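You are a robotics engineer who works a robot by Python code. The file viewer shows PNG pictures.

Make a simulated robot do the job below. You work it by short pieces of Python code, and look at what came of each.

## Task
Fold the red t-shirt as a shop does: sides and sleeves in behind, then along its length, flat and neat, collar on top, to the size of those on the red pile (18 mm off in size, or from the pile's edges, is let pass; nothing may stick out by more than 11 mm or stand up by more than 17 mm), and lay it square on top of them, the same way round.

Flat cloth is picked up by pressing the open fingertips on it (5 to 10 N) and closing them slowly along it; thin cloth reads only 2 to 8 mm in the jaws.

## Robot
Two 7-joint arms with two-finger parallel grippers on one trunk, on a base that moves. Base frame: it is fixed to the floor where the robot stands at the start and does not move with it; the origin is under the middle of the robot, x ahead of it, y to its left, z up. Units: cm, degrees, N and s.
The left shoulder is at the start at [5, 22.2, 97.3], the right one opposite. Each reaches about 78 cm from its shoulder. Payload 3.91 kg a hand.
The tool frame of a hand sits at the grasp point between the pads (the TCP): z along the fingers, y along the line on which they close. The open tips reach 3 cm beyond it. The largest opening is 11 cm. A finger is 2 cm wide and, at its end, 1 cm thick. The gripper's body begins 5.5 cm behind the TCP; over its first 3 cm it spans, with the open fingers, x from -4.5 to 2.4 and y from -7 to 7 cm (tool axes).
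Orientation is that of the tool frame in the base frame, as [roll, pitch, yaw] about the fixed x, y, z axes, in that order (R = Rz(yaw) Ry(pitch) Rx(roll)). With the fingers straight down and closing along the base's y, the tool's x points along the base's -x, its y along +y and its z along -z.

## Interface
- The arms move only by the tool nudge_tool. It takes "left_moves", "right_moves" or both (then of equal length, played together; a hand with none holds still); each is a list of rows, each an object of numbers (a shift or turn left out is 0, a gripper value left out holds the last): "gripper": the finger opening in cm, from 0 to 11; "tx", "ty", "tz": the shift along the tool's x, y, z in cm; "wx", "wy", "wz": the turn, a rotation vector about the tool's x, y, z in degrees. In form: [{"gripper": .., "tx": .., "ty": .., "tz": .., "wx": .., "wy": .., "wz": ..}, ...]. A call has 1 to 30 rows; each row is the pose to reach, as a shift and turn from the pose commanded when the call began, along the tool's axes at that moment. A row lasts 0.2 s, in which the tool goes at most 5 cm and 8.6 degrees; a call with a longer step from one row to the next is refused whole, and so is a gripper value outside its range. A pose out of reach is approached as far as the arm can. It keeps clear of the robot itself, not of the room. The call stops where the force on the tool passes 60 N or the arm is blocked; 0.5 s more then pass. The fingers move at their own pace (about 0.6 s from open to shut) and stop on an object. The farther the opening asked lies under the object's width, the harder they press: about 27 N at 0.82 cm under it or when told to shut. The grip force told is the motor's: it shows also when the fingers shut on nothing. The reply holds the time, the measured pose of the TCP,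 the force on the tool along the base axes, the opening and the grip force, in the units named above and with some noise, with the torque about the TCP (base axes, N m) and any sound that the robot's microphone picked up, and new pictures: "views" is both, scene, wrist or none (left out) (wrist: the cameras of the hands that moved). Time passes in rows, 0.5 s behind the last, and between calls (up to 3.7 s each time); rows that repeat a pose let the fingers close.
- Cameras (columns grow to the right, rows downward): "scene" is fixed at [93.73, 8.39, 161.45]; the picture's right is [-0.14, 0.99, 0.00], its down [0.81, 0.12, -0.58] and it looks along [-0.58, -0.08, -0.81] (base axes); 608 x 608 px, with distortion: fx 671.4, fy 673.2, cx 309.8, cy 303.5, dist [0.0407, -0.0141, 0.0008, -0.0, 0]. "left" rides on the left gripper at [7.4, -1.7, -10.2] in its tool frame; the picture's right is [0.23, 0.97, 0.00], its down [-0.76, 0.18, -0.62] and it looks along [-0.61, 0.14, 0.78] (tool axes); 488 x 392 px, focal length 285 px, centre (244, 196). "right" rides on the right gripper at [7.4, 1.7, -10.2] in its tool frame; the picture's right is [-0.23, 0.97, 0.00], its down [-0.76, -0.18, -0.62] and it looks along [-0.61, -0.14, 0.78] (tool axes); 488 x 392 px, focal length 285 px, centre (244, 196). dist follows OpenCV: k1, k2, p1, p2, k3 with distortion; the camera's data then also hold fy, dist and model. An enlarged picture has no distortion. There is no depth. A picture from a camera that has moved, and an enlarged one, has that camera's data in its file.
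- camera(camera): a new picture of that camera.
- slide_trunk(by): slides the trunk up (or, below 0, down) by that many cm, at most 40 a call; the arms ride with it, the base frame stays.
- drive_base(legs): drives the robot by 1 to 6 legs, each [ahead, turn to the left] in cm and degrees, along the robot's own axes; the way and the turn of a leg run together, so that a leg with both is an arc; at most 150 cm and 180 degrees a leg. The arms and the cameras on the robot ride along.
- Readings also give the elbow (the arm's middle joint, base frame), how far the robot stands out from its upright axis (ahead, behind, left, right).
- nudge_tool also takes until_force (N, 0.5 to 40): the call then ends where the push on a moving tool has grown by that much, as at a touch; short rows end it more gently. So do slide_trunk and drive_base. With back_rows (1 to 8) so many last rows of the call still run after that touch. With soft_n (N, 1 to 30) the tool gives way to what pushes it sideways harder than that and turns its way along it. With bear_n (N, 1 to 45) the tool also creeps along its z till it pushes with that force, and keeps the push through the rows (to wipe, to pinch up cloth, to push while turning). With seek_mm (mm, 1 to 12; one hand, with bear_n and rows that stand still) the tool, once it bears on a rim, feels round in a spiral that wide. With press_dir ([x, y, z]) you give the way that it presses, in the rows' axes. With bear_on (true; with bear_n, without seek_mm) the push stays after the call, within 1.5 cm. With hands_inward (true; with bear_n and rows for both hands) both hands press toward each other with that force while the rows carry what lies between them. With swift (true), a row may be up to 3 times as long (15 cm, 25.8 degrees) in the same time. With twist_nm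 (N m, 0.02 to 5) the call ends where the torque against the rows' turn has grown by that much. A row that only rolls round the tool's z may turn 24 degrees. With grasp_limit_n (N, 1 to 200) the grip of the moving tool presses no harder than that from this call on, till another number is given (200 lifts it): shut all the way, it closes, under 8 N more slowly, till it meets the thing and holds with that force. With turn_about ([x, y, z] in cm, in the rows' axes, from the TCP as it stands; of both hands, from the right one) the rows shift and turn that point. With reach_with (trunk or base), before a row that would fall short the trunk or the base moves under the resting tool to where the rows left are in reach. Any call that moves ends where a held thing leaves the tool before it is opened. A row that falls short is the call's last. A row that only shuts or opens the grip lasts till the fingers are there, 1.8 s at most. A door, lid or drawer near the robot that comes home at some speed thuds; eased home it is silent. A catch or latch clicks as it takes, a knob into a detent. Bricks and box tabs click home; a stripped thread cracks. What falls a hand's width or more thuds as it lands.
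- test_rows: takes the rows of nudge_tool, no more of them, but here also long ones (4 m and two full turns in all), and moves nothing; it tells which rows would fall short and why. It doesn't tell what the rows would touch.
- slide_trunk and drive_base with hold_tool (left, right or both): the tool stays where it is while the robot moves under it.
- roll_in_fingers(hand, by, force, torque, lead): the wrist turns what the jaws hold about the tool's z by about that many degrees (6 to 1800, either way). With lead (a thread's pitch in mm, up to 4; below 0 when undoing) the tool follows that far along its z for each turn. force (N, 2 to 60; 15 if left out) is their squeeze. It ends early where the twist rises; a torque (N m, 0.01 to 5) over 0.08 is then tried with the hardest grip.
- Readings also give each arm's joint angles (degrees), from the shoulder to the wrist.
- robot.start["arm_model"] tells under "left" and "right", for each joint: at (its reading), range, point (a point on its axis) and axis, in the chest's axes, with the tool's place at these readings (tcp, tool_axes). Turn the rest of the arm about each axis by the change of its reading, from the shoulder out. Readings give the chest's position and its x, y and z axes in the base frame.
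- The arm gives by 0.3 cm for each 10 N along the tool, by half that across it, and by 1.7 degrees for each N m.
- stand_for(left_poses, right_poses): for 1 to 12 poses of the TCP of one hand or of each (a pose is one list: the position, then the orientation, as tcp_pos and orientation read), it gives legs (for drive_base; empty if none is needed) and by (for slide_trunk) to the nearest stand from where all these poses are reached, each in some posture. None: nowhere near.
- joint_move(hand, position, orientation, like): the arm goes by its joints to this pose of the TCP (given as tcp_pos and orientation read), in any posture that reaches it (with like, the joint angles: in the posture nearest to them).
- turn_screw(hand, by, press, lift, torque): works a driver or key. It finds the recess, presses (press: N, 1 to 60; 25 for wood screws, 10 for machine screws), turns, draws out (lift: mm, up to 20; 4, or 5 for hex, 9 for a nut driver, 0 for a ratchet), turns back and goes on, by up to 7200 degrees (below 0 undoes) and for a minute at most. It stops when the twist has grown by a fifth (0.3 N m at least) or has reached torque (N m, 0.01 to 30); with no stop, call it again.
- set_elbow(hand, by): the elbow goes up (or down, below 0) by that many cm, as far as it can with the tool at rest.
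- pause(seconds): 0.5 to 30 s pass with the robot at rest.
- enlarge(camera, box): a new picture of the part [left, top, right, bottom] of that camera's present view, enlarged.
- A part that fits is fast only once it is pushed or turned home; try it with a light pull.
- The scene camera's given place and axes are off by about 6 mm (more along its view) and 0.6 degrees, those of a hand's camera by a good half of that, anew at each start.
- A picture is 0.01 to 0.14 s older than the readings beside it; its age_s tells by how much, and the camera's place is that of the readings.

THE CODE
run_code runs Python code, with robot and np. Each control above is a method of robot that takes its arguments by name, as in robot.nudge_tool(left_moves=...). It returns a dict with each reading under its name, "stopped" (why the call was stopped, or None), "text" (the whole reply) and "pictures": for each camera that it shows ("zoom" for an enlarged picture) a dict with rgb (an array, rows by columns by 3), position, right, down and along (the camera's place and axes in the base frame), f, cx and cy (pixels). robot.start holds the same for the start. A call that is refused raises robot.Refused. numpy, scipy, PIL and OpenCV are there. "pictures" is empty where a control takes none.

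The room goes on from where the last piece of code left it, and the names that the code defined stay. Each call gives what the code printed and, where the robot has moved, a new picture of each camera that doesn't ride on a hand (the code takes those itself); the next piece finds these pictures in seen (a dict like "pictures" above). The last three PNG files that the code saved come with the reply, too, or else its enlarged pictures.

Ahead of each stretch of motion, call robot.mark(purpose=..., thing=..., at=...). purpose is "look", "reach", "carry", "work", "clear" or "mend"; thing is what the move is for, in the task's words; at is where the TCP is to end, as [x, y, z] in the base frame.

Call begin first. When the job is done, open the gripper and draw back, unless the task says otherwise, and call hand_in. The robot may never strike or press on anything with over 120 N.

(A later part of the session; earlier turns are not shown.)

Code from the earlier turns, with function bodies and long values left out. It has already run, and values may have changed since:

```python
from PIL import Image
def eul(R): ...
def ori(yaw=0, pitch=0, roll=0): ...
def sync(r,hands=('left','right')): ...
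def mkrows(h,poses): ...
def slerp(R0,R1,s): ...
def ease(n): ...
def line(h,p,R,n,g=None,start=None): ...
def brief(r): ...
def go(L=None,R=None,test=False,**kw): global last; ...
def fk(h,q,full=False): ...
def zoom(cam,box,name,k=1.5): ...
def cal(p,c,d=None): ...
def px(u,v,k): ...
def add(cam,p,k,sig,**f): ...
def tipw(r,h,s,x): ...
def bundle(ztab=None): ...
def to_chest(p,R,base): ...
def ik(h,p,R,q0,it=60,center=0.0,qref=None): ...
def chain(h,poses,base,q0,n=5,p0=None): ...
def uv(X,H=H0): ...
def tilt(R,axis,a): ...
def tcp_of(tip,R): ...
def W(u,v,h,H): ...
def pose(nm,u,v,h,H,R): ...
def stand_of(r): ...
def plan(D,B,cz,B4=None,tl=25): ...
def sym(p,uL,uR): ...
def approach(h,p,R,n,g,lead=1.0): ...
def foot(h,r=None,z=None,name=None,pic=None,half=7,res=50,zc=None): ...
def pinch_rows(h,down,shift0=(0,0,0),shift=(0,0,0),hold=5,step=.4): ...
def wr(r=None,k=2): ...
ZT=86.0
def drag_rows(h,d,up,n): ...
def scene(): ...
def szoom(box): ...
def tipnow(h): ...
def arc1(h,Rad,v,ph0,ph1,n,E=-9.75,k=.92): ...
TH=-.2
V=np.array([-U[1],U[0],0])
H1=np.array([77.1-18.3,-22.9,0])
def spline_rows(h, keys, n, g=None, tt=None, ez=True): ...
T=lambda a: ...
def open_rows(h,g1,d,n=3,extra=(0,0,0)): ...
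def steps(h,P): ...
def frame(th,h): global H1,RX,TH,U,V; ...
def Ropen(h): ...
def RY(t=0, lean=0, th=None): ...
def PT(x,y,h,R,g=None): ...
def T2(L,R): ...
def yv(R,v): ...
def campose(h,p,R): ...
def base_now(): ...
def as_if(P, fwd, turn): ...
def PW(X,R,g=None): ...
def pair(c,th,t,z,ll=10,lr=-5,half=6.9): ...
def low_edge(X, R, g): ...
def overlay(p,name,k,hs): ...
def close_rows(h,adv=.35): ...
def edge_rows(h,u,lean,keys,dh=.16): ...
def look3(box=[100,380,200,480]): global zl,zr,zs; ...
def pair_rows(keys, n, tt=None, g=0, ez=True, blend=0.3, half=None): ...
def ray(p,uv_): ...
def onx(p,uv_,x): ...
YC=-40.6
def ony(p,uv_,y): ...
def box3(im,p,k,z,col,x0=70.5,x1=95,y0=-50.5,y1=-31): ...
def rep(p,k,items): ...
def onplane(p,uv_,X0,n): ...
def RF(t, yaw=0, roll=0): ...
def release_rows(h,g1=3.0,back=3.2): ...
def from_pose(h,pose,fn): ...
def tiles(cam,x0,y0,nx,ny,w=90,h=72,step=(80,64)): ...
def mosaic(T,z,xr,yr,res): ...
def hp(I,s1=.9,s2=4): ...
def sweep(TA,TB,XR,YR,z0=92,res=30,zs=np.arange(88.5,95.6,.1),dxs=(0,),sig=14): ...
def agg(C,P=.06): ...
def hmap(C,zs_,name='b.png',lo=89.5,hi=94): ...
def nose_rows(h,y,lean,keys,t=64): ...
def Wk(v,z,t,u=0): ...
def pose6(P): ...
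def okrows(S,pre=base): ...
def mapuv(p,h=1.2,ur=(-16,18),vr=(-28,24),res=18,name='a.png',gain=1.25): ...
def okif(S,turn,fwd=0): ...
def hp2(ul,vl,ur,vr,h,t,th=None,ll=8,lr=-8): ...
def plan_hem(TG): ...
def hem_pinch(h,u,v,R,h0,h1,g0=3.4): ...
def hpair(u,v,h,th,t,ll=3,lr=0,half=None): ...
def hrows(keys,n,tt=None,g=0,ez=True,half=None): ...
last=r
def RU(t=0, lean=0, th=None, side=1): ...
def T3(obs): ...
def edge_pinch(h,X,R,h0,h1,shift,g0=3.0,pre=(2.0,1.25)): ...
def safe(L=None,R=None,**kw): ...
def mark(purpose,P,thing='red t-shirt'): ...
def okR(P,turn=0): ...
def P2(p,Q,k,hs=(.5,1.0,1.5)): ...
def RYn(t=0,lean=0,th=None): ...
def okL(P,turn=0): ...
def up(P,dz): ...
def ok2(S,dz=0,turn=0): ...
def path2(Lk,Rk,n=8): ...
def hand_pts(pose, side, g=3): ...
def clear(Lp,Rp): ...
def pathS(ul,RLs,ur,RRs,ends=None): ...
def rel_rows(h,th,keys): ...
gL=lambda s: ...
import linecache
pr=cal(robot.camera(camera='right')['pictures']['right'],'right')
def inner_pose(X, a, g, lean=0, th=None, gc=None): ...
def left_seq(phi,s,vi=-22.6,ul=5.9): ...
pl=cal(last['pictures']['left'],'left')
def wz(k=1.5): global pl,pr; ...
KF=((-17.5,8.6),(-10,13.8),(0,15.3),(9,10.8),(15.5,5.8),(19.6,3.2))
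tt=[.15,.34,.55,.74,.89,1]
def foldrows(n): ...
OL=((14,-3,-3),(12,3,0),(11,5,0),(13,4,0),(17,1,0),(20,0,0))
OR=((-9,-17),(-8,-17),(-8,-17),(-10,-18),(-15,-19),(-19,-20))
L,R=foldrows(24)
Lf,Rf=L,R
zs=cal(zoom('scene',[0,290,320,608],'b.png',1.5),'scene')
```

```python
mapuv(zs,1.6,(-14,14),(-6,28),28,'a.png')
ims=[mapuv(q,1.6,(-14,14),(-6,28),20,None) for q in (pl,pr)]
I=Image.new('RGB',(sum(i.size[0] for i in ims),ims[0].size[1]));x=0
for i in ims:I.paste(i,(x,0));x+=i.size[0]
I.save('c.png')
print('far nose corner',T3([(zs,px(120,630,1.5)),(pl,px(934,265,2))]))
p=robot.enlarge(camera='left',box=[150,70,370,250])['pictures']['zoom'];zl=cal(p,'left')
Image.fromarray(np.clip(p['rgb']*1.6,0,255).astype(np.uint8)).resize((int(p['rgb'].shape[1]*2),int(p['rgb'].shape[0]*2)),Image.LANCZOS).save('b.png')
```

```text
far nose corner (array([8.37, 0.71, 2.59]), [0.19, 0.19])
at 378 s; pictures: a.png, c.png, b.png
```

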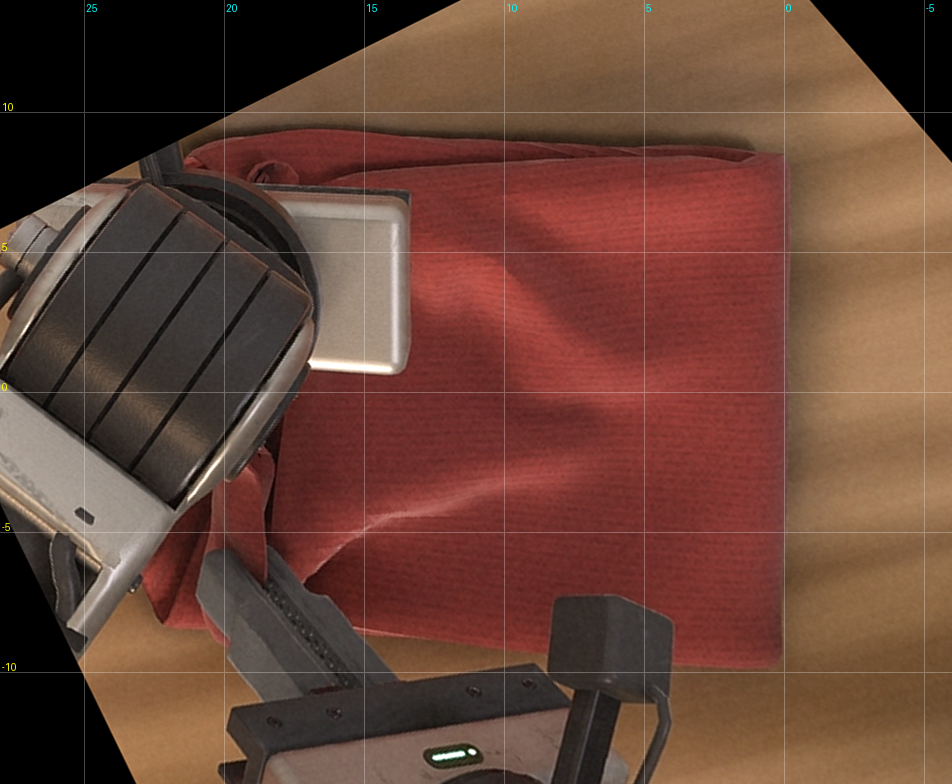

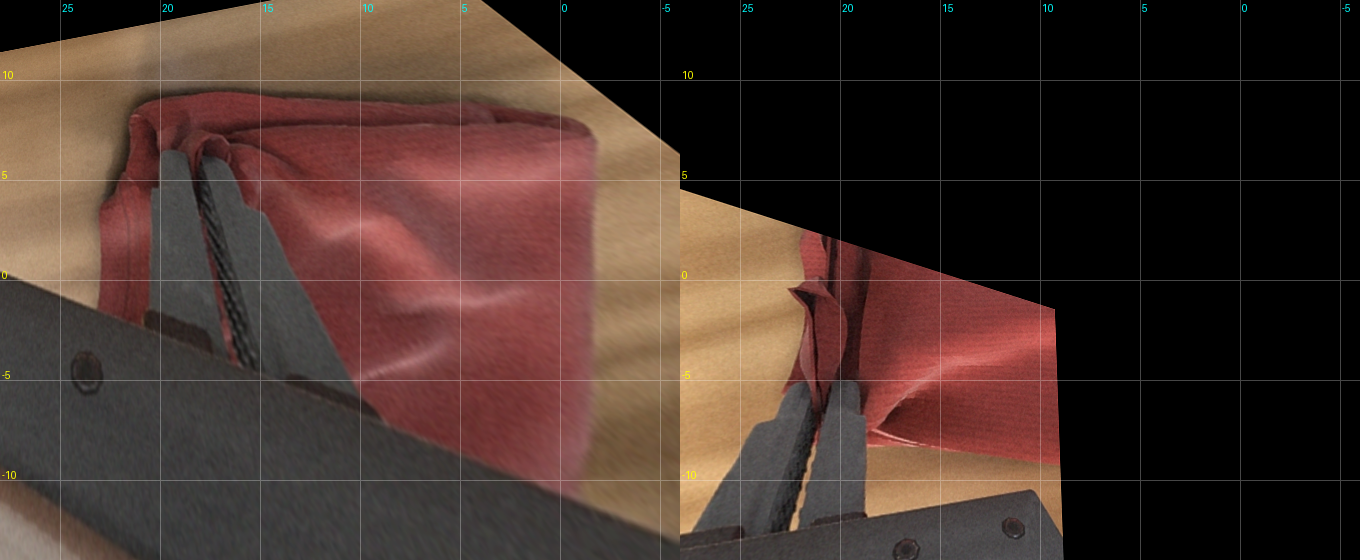

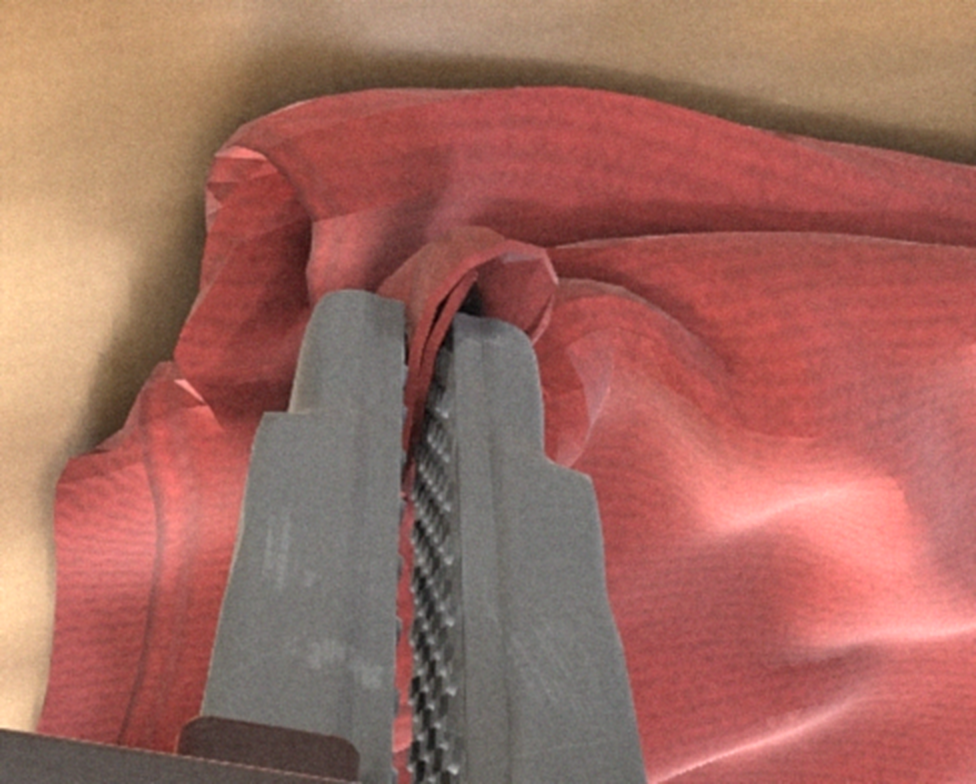

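```python
sync(last)
def rear_pose(X,t,g,lean=0,gc=None):
    R=RY(t,lean);y=R.apply([0,1,0]);y=y if y@V>0 else -y
    return (tcp_of(np.array(X)+y*g/2,R),R,g if gc is None else gc)
for h in ('left','right'): print(h,uv(tipnow(h),H1),tipnow(h)[2]-ZT)
L=[rear_pose(W(6.9,19.1,2.85,H1),17,.4,1,0),rear_pose(W(7.1,19.15,2.7,H1),14,.4,2,0)]
R=[rear_pose(W(-6.0,19.8,3.1,H1),-20,.5,-19,0),rear_pose(W(-6.05,19.8,3.0,H1),-21,.5,-18,0)]
for (dv,hh,g),tl in zip(((0,2.7,1.4),(.3,2.9,2.2),(1.0,2.7,2.4),(1.7,2.1,2.4),(2.0,1.35,2.4),(2.0,1.15,2.4),(1.95,2.6,2.4),(1.5,4.8,2.4)),(10,6,2,0,-1,-1,0,0)):
    L.append(rear_pose(W(7.0,19.15+dv,hh,H1),tl,g,3));R.append(rear_pose(W(-6.05,19.8+dv,hh+.35,H1),-25,g,-18))
print(min(clear(a,b) for a,b in zip(L,R)),steps('left',L),steps('right',R));T2(L,R)
```

```text
left [ 6.31104404 19.26717806] 3.170926431342309
right [-5.87193884 20.03274473] 3.247729480929763
3.8 (2.25, 4.12) (2.25, 4.0)
    every row is in reach
at 382 s; pictures: scene
```

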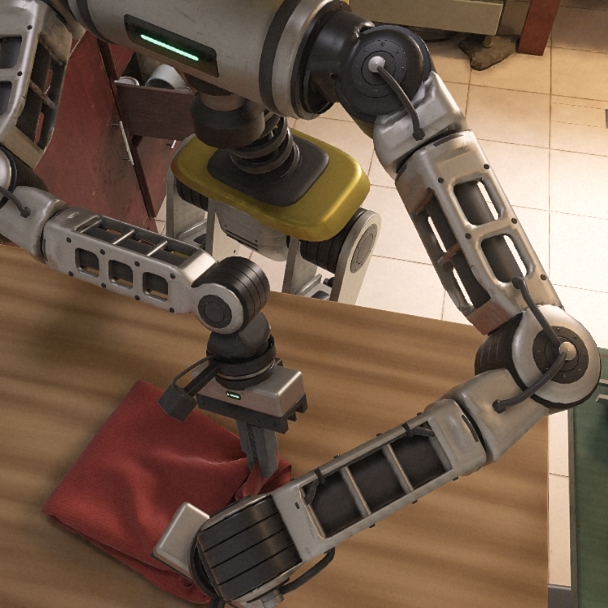

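```python
mark('clear',L,'red t-shirt (hem)');r=safe(L,R,views='wrist');wz(1.3)
zs=cal(zoom('scene',[0,290,320,608],'b.png',1.5),'scene')
```

```text
t 384.1 stopped None
left [79.38, -2.74, 93.81] [-179.9, 2.9, -18.4] F [0.6, -0.3, -1.0] gap 2.23 gf 0.1 J [64.4, 50.0, -65.9, 89.3, 75.6, -95.9, -139.1] el [63.9, 20.6, 111.5]
right [65.79, 0.97, 94.23] [-154.0, -16.2, -26.2] F [-1.3, 0.2, -0.2] gap 2.5 gf 0.1 J [67.3, -19.7, -88.6, 78.7, -132.7, 71.3, 98.4] el [47.9, -31.5, 109.1]
base [24.24, -9.73, -23.9] chest [24.36, -9.85, 119.62] [-43.8, 4.4] out [58.0, 29.0, 51.0, 29.0]
at 384 s; pictures: scene, left.png, right.png, b.png
```

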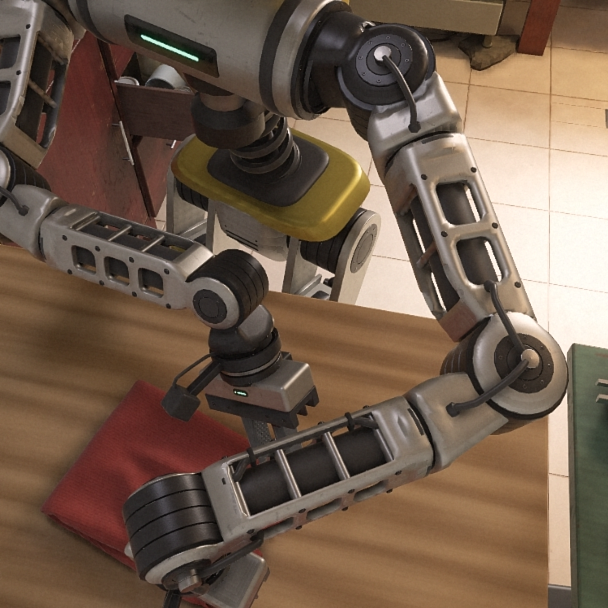

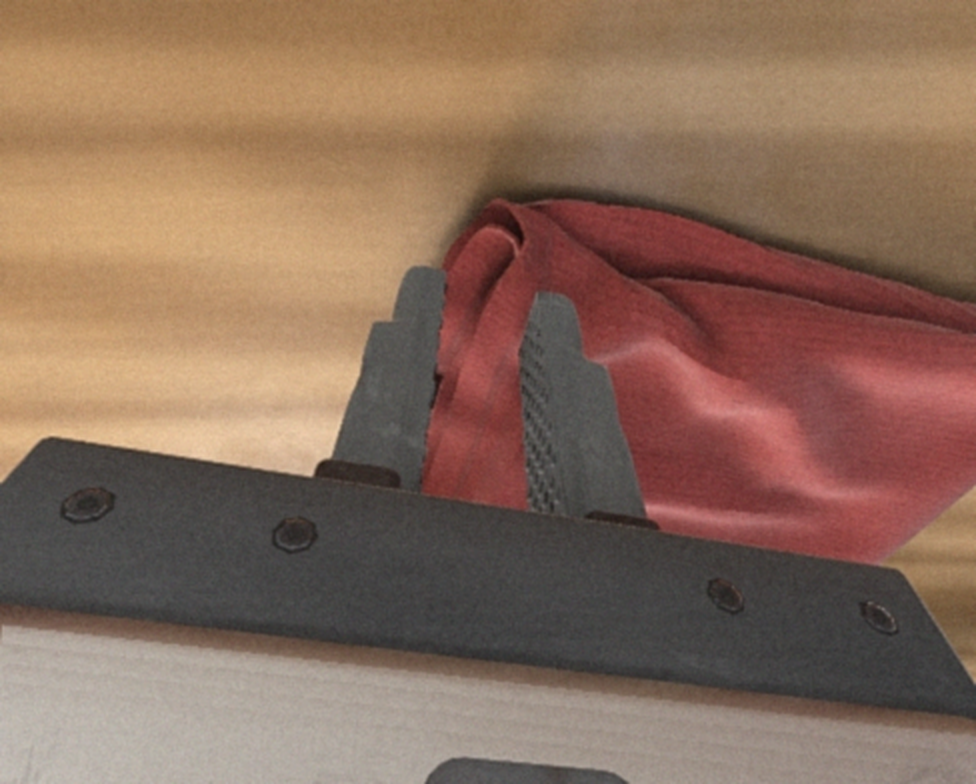

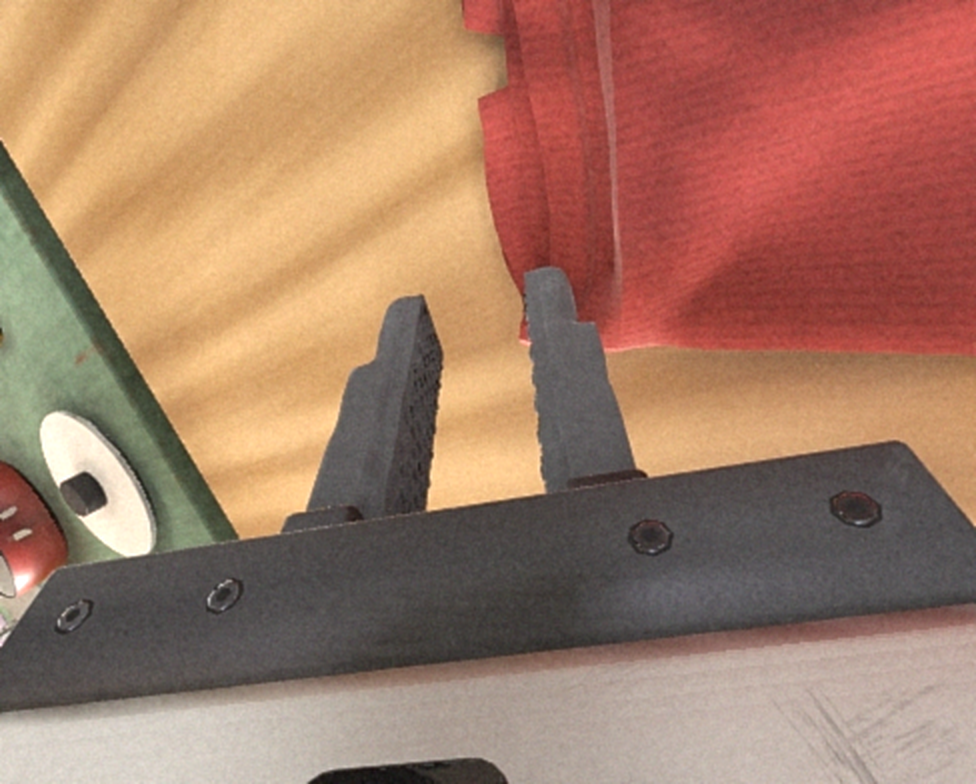

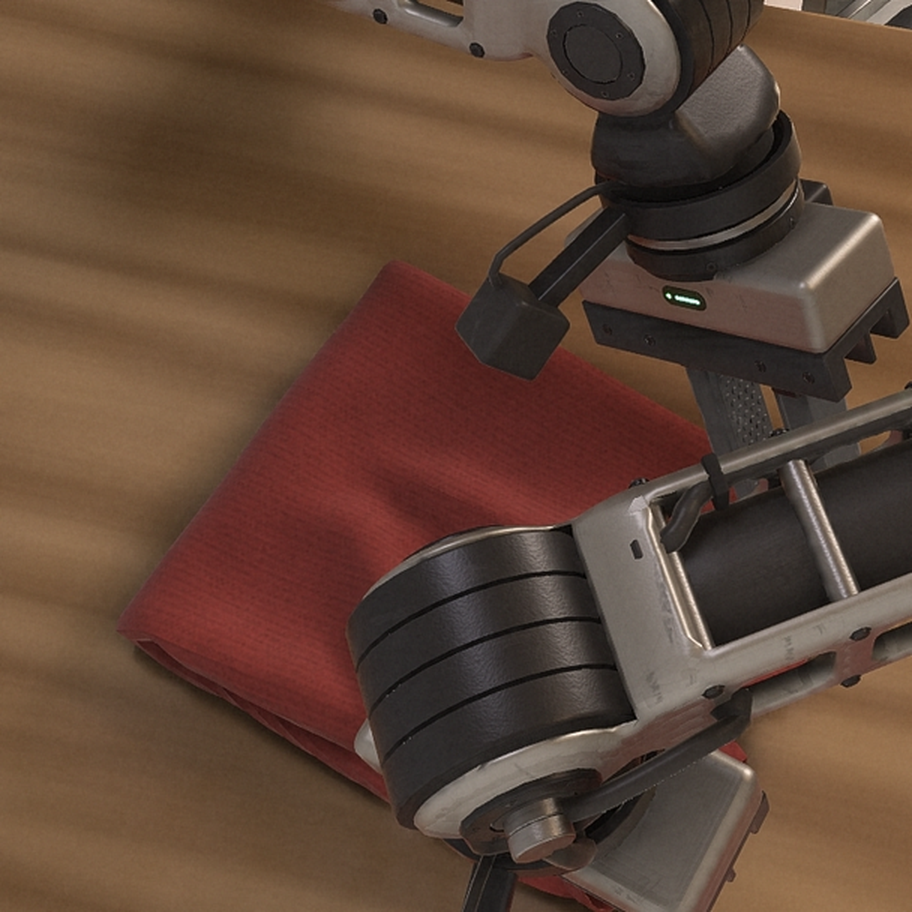

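```python
def zz(cam,box,name,gain=1.4,k=2):
    p=robot.enlarge(camera=cam,box=box)['pictures']['zoom']
    Image.fromarray(np.clip(p['rgb']*gain,0,255).astype(np.uint8)).resize((int(p['rgb'].shape[1]*k),int(p['rgb'].shape[0]*k)),Image.LANCZOS).save(name);return cal(p,cam)
zl=zz('left',[190,80,400,270],'a.png',1.6);zr=zz('right',[200,0,420,190],'c.png',1.2)
ims=[mapuv(q,1.8,(-12,12),(6,28),26,None) for q in (pl,pr)]
I=Image.new('RGB',(sum(i.size[0] for i in ims),ims[0].size[1]));x=0
for i in ims:I.paste(i,(x,0));x+=i.size[0]
I.save('b.png');pl5,pr5=pl,pr
```

```text
at 384 s; pictures: a.png, c.png, b.png
```

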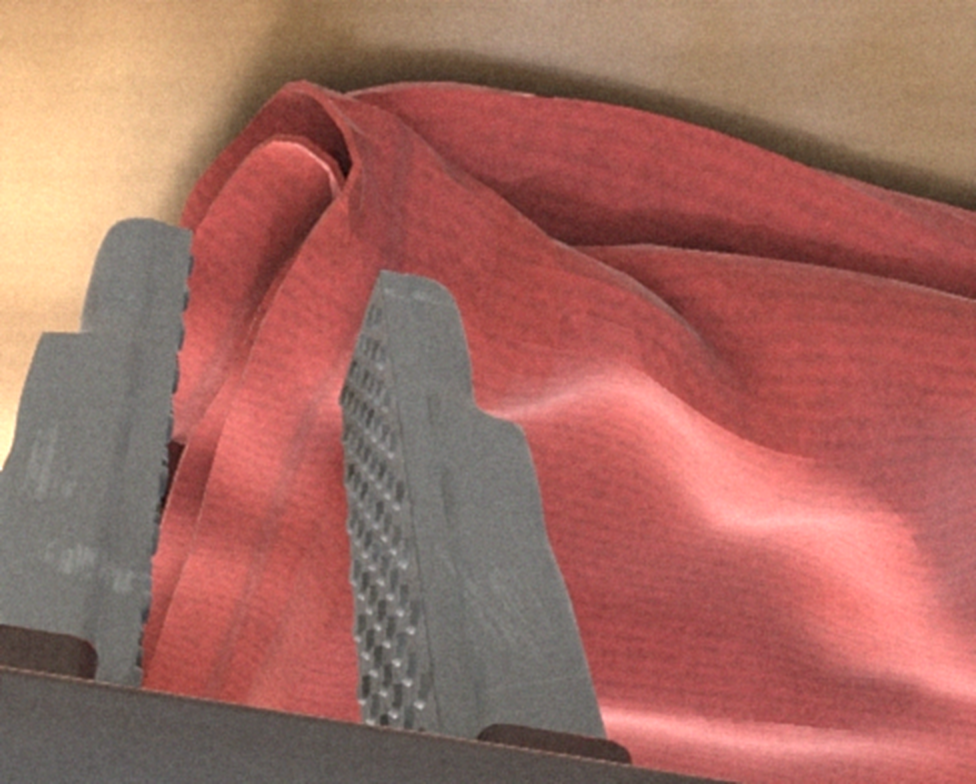

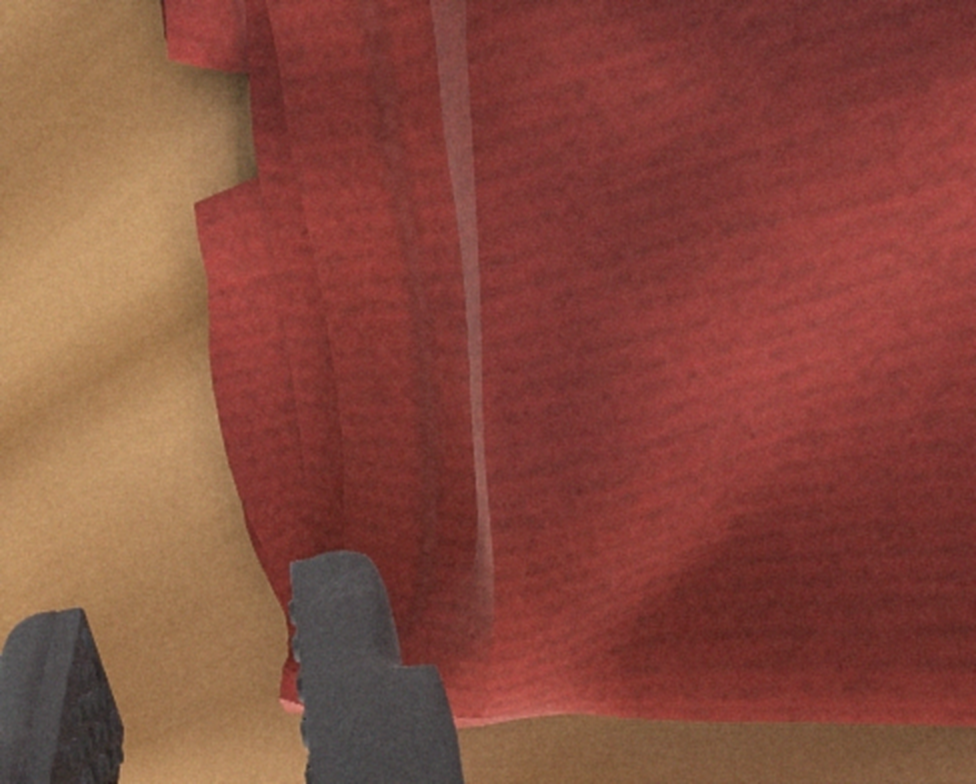

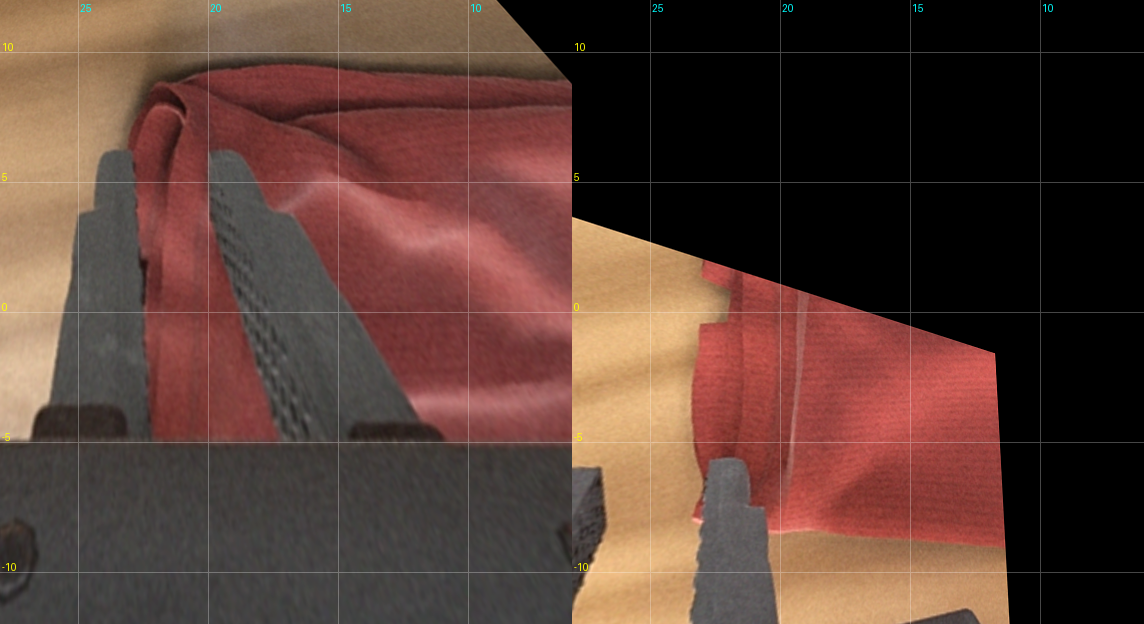

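```python
sync(last)
LLn,LRn=11,-13
def npose(h,v,hh,a,g,gc=None):
    u,lean=(4.8,LLn) if h=='left' else (-5.3,LRn)
    R=RY(-a,lean);return (tcp_of(low_edge(W(u,v,hh,H1),R,g),R),R,g if gc is None else gc)
qL=npose('left',-1.2,4.2,42,5.6);qR=npose('right',-1.2,4.2,42,5.6)
tip=lambda q:q[0]+q[1].apply([0,0,3])
n=12;gg=lambda s:2.4+3.2*min(1,s*1.3)
L=spline_rows('left',[(W(6,12,7.5,H1),RY(-20,7)),(tip(qL),qL[1])],n,gg,[.5,1])
R=spline_rows('right',[(W(-5.7,12.5,7.8,H1),RY(-33,-16)),(tip(qR),qR[1])],n,gg,[.5,1])
print(min(clear(a,b) for a,b in zip(L,R)),steps('left',L),steps('right',R))
mark('reach',L,'folded red t-shirt (its fold)');r=safe(L,R,views='wrist');wz(1.3)
zs=cal(zoom('scene',[0,320,320,608],'b.png',2),'scene')
```

```text
1.4 (2.48, 4.57) (2.39, 1.92)
t 387.1 stopped None
left [70.69, -23.97, 94.29] [-137.5, 8.1, -10.6] F [0.7, 1.2, -1.4] gap 5.63 gf 0.0 J [84.3, -14.2, -113.4, 35.4, 90.5, -113.6, -122.3] el [60.0, -11.2, 116.2]
right [59.9, -20.39, 94.18] [-137.0, -9.7, -26.6] F [0.1, 2.1, 0.8] gap 5.62 gf 0.0 J [59.5, 32.1, -81.2, 116.6, -120.6, 50.4, 81.8] el [35.1, -54.3, 106.7]
base [24.24, -9.73, -23.9] chest [24.36, -9.83, 119.79] [-43.8, 4.4] out [61.0, 29.0, 29.0, 42.0]
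at 387 s; pictures: scene, left.png, right.png, b.png
```

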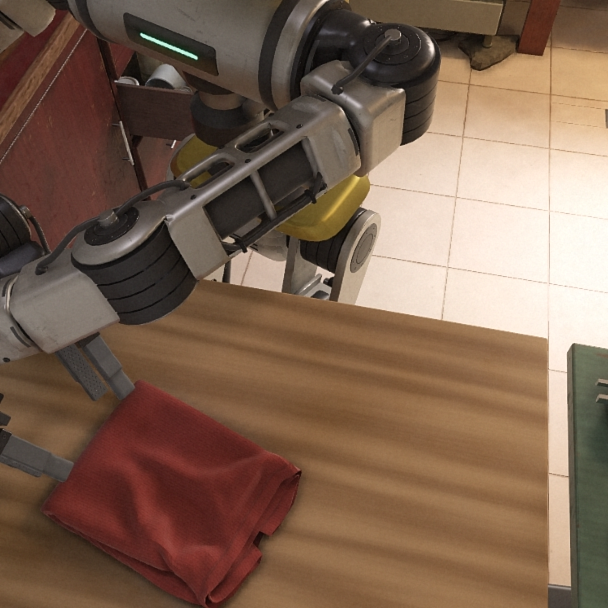

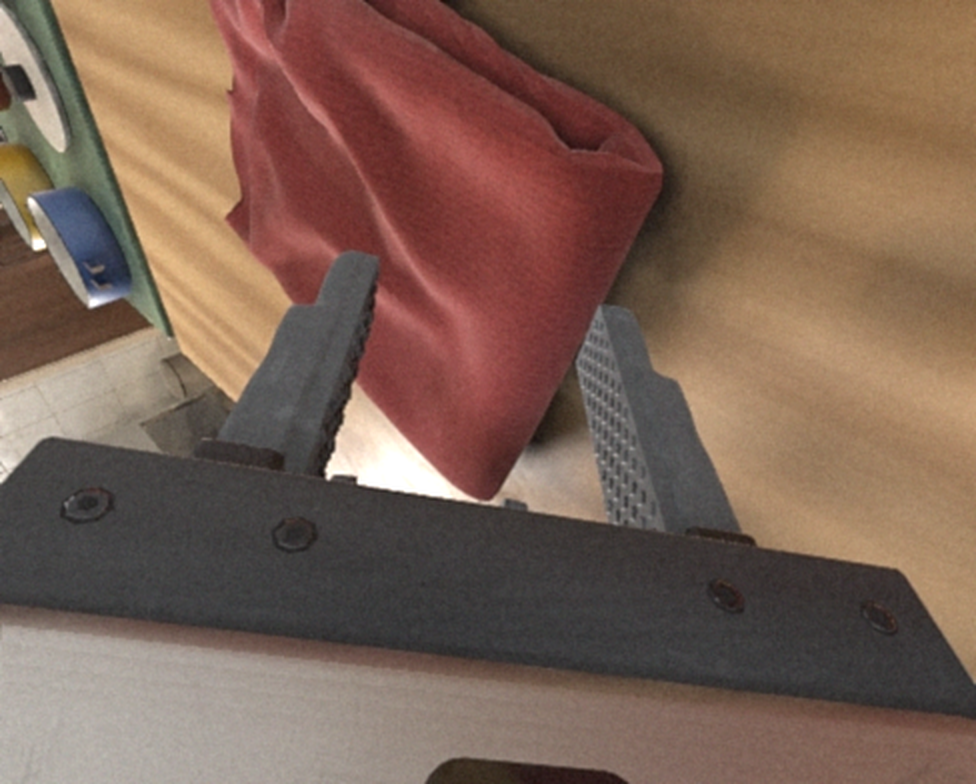

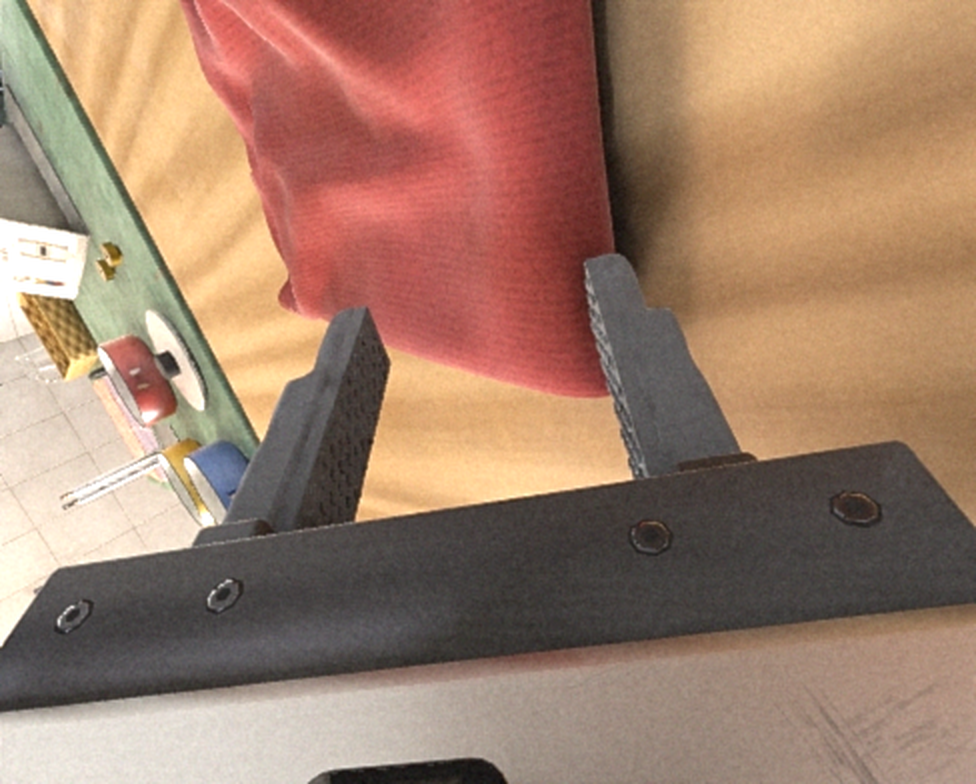

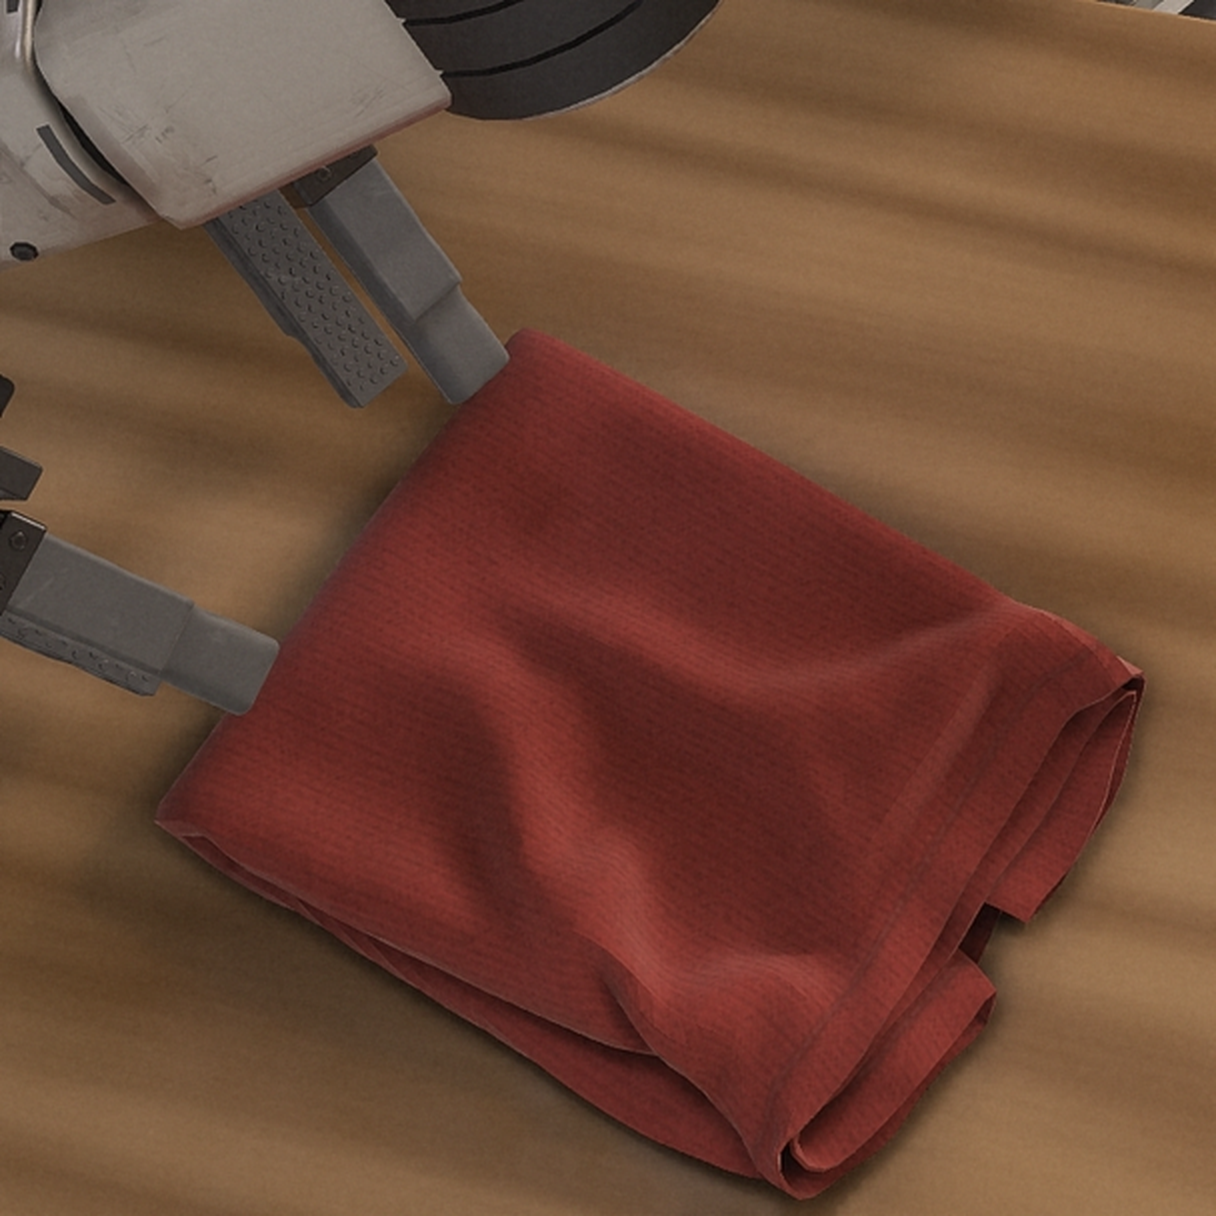

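```python
print('far nose',T3([(zs,px(158,822,2)),(pl,px(662,178,2))]))
print('near nose',T3([(zs,px(520,332,2)),(pl,px(487,497,2)),(pr,px(607,396,2))]))
print('near hem corner',T3([(zs,px(1143,678,2)),(pl,px(226,216,2)),(pr,px(278,297,2))]))
print('near flap corner',T3([(zs,px(1032,920,2)),(pr5,px(479,98,2))]))
print('far flap corner',T3([(zs,px(995,995,2)),(pr5,px(465,29,2))]))
print('far hem corner',T3([(zs,px(800,1198,2)),(pl5,px(497,198,2))]))
print('right cam nose silhouette',P2(pr,[(595,5),(610,240)],2,(1.5,2,2.5)))
print('left cam nose silhouette',P2(pl,[(640,232),(570,362)],2,(1.5,2,2.5)))
print('scene nose silhouette',P2(zs,[(300,610),(440,425)],2,(1.5,2,2.5,3)))
mapuv(zs,2.0,(-14,14),(-6,28),28,'a.png')
zl=zz('left',[200,20,380,200],'c.png',1.6)
```

```text
far nose (array([ 8.31, -0.08,  1.3 ]), [0.14, 0.14])
near nose (array([-9.46,  0.38,  1.86]), [0.07, 0.1, 0.11])
near hem corner (array([-7.62, 23.7 ,  2.07]), [0.26, 0.08, 0.33])
near flap corner (array([-0.4 , 23.78,  0.57]), [0.16, 0.16])
far flap corner (array([ 1.71, 23.84,  0.3 ]), [0.02, 0.02])
far hem corner (array([ 8.89, 21.96,  1.83]), [0.04, 0.04])
right cam nose silhouette [[(1.4, -0.7), (1.3, -1.1), (1.2, -1.4)], [(-4.4, -0.3), (-4.3, -0.7), (-4.1, -1.0)]]
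left cam nose silhouette [[(6.6, -0.3), (6.9, -0.5), (7.2, -0.7)], [(1.0, -0.2), (1.4, -0.4), (1.9, -0.5)]]
scene nose silhouette [[(1.4, -0.3), (1.5, -0.0), (1.6, 0.2), (1.7, 0.5)], [(-5.6, -0.2), (-5.5, 0.1), (-5.3, 0.3), (-5.1, 0.6)]]
at 387 s; pictures: a.png, c.png
```

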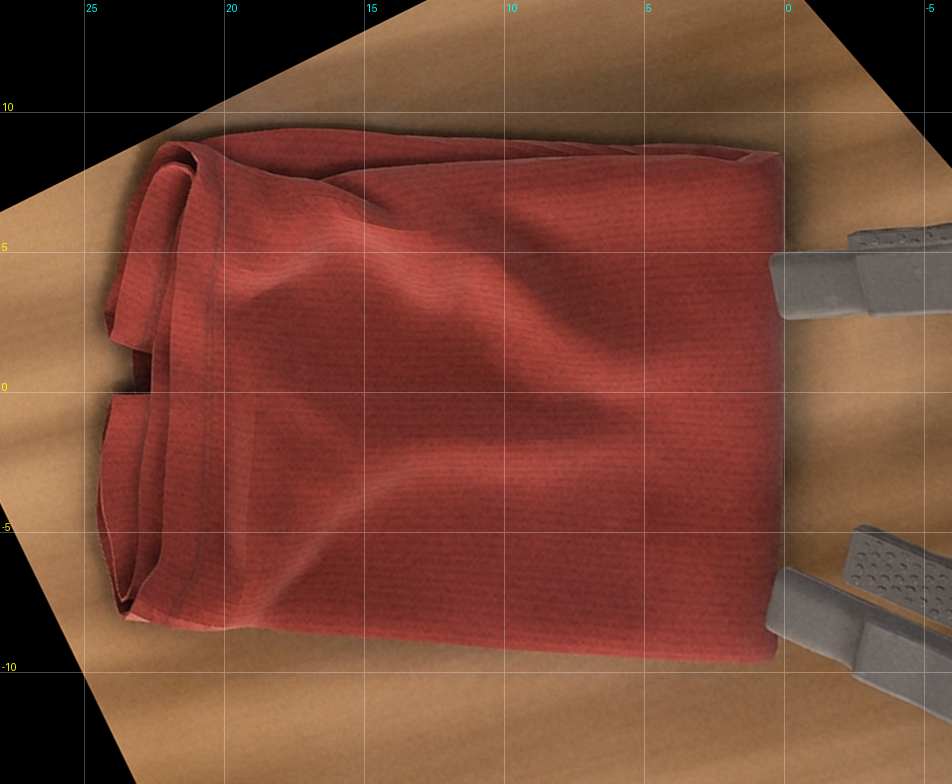

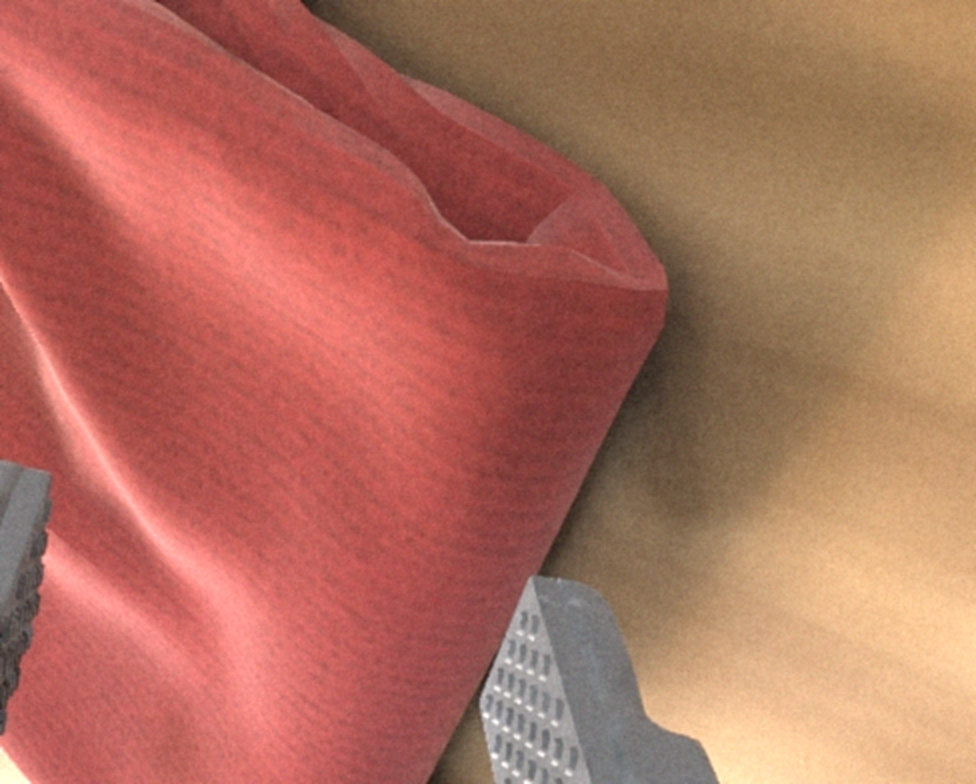

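```python
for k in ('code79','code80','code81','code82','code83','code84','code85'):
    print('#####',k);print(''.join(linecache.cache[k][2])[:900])
C0=W(-.6,3,0,H1)
for hf,ll,lr in ((4.9,11,-13),(4.4,12,-17),(4.0,12,-21),(4.0,17,-16)):
    K=[(*C0[:2],88,TH,-44),(*W(-.6,8,0,H1)[:2],100,TH,-20),(*W(-.6,8,0,H1)[:2],114,TH,0),(67,-27,117,40,10),(78,-38,117.5,78,35),(88,YC,117,90,60),(95,YC,114.5,90,72),(94.6,YC,110.8,90,72),(92.2,YC,107.8,90,72),(86,YC,104.2,90,70),(80.5,YC,99.5,90,67),(76.6,YC,95,90,64),(71.9,YC,91.65,90,66)]
    S=[pair(k[:2],k[3],k[4],k[2],ll,lr,hf) for k in K]
    print(hf,ll,lr,clear(*S[0]),ok2(S))
```

```text
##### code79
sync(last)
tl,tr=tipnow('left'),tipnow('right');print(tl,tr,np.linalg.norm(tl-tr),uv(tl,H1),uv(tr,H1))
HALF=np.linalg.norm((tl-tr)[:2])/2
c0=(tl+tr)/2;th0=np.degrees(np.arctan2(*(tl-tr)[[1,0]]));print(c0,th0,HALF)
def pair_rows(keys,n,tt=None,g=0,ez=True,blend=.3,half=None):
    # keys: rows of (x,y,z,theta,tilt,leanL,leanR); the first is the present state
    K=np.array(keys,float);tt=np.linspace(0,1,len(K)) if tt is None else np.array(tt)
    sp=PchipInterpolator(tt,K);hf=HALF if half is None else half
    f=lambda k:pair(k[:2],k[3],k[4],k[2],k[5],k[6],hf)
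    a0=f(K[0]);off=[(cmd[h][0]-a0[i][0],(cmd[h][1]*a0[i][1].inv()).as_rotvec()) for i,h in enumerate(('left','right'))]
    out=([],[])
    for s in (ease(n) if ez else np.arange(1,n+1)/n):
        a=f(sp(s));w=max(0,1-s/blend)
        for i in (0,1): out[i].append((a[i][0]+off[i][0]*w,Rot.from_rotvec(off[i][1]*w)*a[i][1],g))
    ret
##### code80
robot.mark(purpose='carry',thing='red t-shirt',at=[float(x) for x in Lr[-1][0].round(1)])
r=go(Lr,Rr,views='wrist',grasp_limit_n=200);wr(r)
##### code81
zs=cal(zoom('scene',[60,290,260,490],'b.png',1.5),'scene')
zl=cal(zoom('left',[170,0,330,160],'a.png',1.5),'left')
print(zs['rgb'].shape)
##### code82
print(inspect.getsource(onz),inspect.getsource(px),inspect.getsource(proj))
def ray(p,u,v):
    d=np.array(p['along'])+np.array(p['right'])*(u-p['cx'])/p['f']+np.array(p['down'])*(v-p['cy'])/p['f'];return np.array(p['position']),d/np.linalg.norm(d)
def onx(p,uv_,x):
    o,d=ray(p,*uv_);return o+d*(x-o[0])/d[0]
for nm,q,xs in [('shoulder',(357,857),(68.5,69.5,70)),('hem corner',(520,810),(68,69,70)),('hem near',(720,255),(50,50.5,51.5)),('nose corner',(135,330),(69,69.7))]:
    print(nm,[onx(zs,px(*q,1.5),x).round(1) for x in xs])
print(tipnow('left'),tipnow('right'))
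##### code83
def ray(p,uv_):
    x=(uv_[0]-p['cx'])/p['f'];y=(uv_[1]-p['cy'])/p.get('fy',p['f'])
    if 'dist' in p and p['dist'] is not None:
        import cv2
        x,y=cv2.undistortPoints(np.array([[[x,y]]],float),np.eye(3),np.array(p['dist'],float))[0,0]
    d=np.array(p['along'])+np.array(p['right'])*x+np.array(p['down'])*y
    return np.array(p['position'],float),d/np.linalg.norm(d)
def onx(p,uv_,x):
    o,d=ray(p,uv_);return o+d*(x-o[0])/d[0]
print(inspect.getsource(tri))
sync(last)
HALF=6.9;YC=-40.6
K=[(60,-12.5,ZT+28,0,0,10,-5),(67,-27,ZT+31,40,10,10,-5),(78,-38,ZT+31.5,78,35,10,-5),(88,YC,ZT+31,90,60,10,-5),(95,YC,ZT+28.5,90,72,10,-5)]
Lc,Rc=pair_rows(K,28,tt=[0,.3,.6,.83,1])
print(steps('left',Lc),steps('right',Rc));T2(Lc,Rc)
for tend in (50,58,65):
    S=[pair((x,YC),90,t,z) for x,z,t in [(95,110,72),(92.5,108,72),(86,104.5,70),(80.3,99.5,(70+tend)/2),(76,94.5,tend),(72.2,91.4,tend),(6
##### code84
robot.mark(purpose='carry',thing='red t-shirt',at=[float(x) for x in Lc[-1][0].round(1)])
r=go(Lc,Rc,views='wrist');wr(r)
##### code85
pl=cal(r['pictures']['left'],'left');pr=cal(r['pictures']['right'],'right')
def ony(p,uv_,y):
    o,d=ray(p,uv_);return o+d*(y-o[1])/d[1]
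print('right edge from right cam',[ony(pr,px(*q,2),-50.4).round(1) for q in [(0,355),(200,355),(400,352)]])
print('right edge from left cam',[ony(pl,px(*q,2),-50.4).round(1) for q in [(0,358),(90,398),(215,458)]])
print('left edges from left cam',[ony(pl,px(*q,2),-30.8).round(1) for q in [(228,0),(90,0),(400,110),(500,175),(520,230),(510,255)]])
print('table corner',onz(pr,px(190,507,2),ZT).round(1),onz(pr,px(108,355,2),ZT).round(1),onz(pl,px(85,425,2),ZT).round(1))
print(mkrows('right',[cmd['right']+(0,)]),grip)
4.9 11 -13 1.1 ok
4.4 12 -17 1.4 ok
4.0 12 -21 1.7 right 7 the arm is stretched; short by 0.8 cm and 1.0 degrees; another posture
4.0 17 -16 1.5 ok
at 387 s; pictures: scene
```

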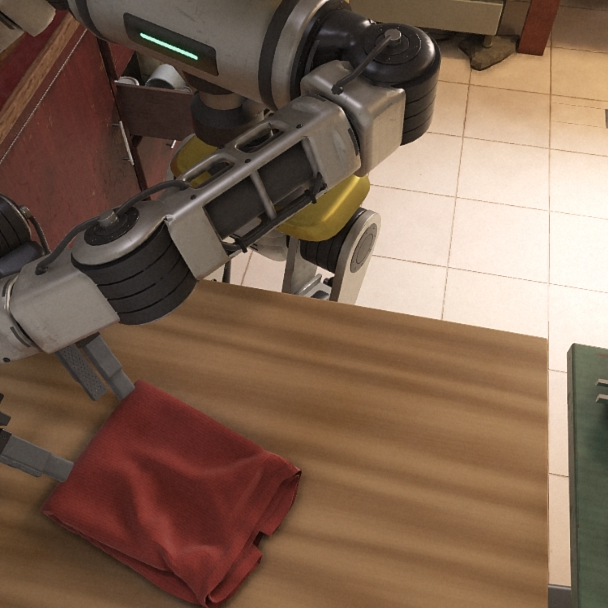

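```python
sync(last)
UL,UR,LL,LR=3.7,-4.9,13,-17
K=[(-1.2,42,5.6,2.0),(-1.15,42,5.6,.7),(-.9,43,5.6,.1),(0,44.5,5.6,.08),(.9,46,5.6,.08),(1.6,46,5.6,.08),(2.1,46,5.2,.08),(2.3,46,4.5,.08),(2.4,46,3.8,.08),(2.5,46,3.3,.08),(2.6,46,2.9,.08)]
L=[];R=[]
for i,(v,a,g,dh) in enumerate(K):
    s=min(1,(i+1)/3)
    L+=edge_rows('left',4.8+(UL-4.8)*s,11+(LL-11)*min(1,i/5),[(v-.1,a,g)],dh);R+=edge_rows('right',-5.3+(UR+5.3)*s,-13+(LR+13)*s,[(v+.05,a,g)],dh)
print([clear(a,b) for a,b in zip(L,R)],steps('left',L),steps('right',R));T2(L,R)
print('lowest body point',[(hand_pts(q,s_,5.6)[:,2].min()-ZT).round(1) for q,s_ in ((L[5],'left'),(R[5],'right'))])
P=np.array([[x,y,z] for x in(-4.5,2.4) for y in(-7,7) for z in(-5.5,-8.5)])
print([((q[0]+q[1].apply(P))[:,2].min()-ZT).round(1) for q in (L[5],R[5])])
print('left hand points over the pile',[ (lambda X:X[(X[:,0]>69)&(X[:,1]<-30)][:,2].min().round(1))(hand_pts(q,'left',5.6)) for q in (L[2],L[5])])
```

```text
[1.2, 1.1, 1.1, 1.2, 1.3, 1.4, 1.4, 1.4, 1.4, 1.4, 1.4] (1.5, 1.55) (1.3, 1.67)
    every row is in reach
lowest body point [-0.4, -0.4]
[3.3, 2.7]
left hand points over the pile [90.8, 91.1]
at 387 s; pictures: scene
```

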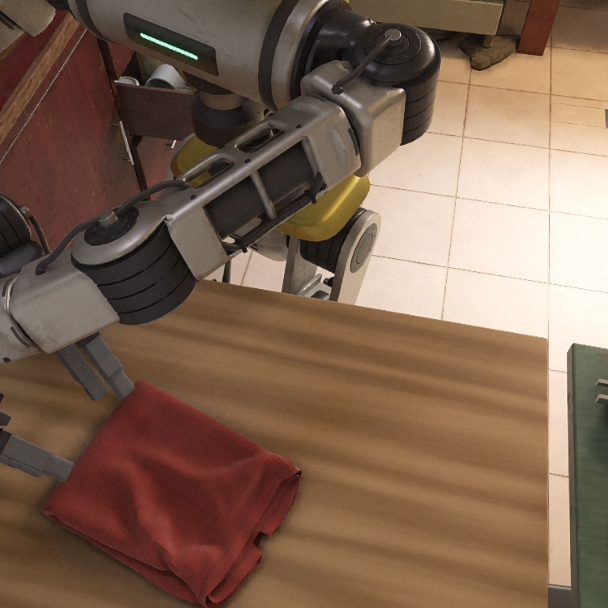

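```python
K=[(-1.2,40,5.6,2.0),(-1.1,39,5.6,.7),(-.8,39,5.6,.1),(0,41,5.6,.08),(.9,43.5,5.6,.08),(1.6,46,5.6,.08),(2.1,46,5.2,.08),(2.3,46,4.5,.08),(2.4,46,3.8,.08),(2.5,46,3.3,.08)]
L=[];R=[]
for i,(v,a,g,dh) in enumerate(K):
    s=min(1,(i+1)/3)
    L+=edge_rows('left',4.8+(UL-4.8)*s,11+(LL-11)*min(1,i/5),[(v-.1,a,g)],dh);R+=edge_rows('right',-5.3+(UR+5.3)*s,-13+(LR+13)*s,[(v+.05,a,g)],dh)
mark('reach',L,'folded red t-shirt (its fold)');r=safe(L,R,views='wrist')
zl=zz('left',[130,20,360,230],'a.png',1.5);zr=zz('right',[130,30,360,240],'c.png',1.3)
zs=cal(zoom('scene',[0,320,320,608],'b.png',1.6),'scene')
```

```text
t 389.4 stopped None
left [70.44, -21.27, 90.24] [-133.5, 9.1, -8.8] F [1.1, 0.8, -1.1] gap 3.35 gf 0.0 J [79.3, -12.1, -115.0, 36.4, 87.9, -113.3, -120.7] el [60.3, -10.2, 113.5]
right [60.77, -17.85, 90.15] [-132.7, -11.7, -30.7] F [1.4, 0.7, 1.7] gap 3.2 gf 0.2 J [52.0, 28.1, -83.2, 112.6, -135.3, 44.2, 87.8] el [34.8, -52.1, 103.1]
base [24.24, -9.73, -23.9] chest [24.36, -9.87, 119.63] [-43.8, 4.4] out [60.0, 29.0, 29.0, 40.0]
at 390 s; pictures: scene, a.png, c.png, b.png
```

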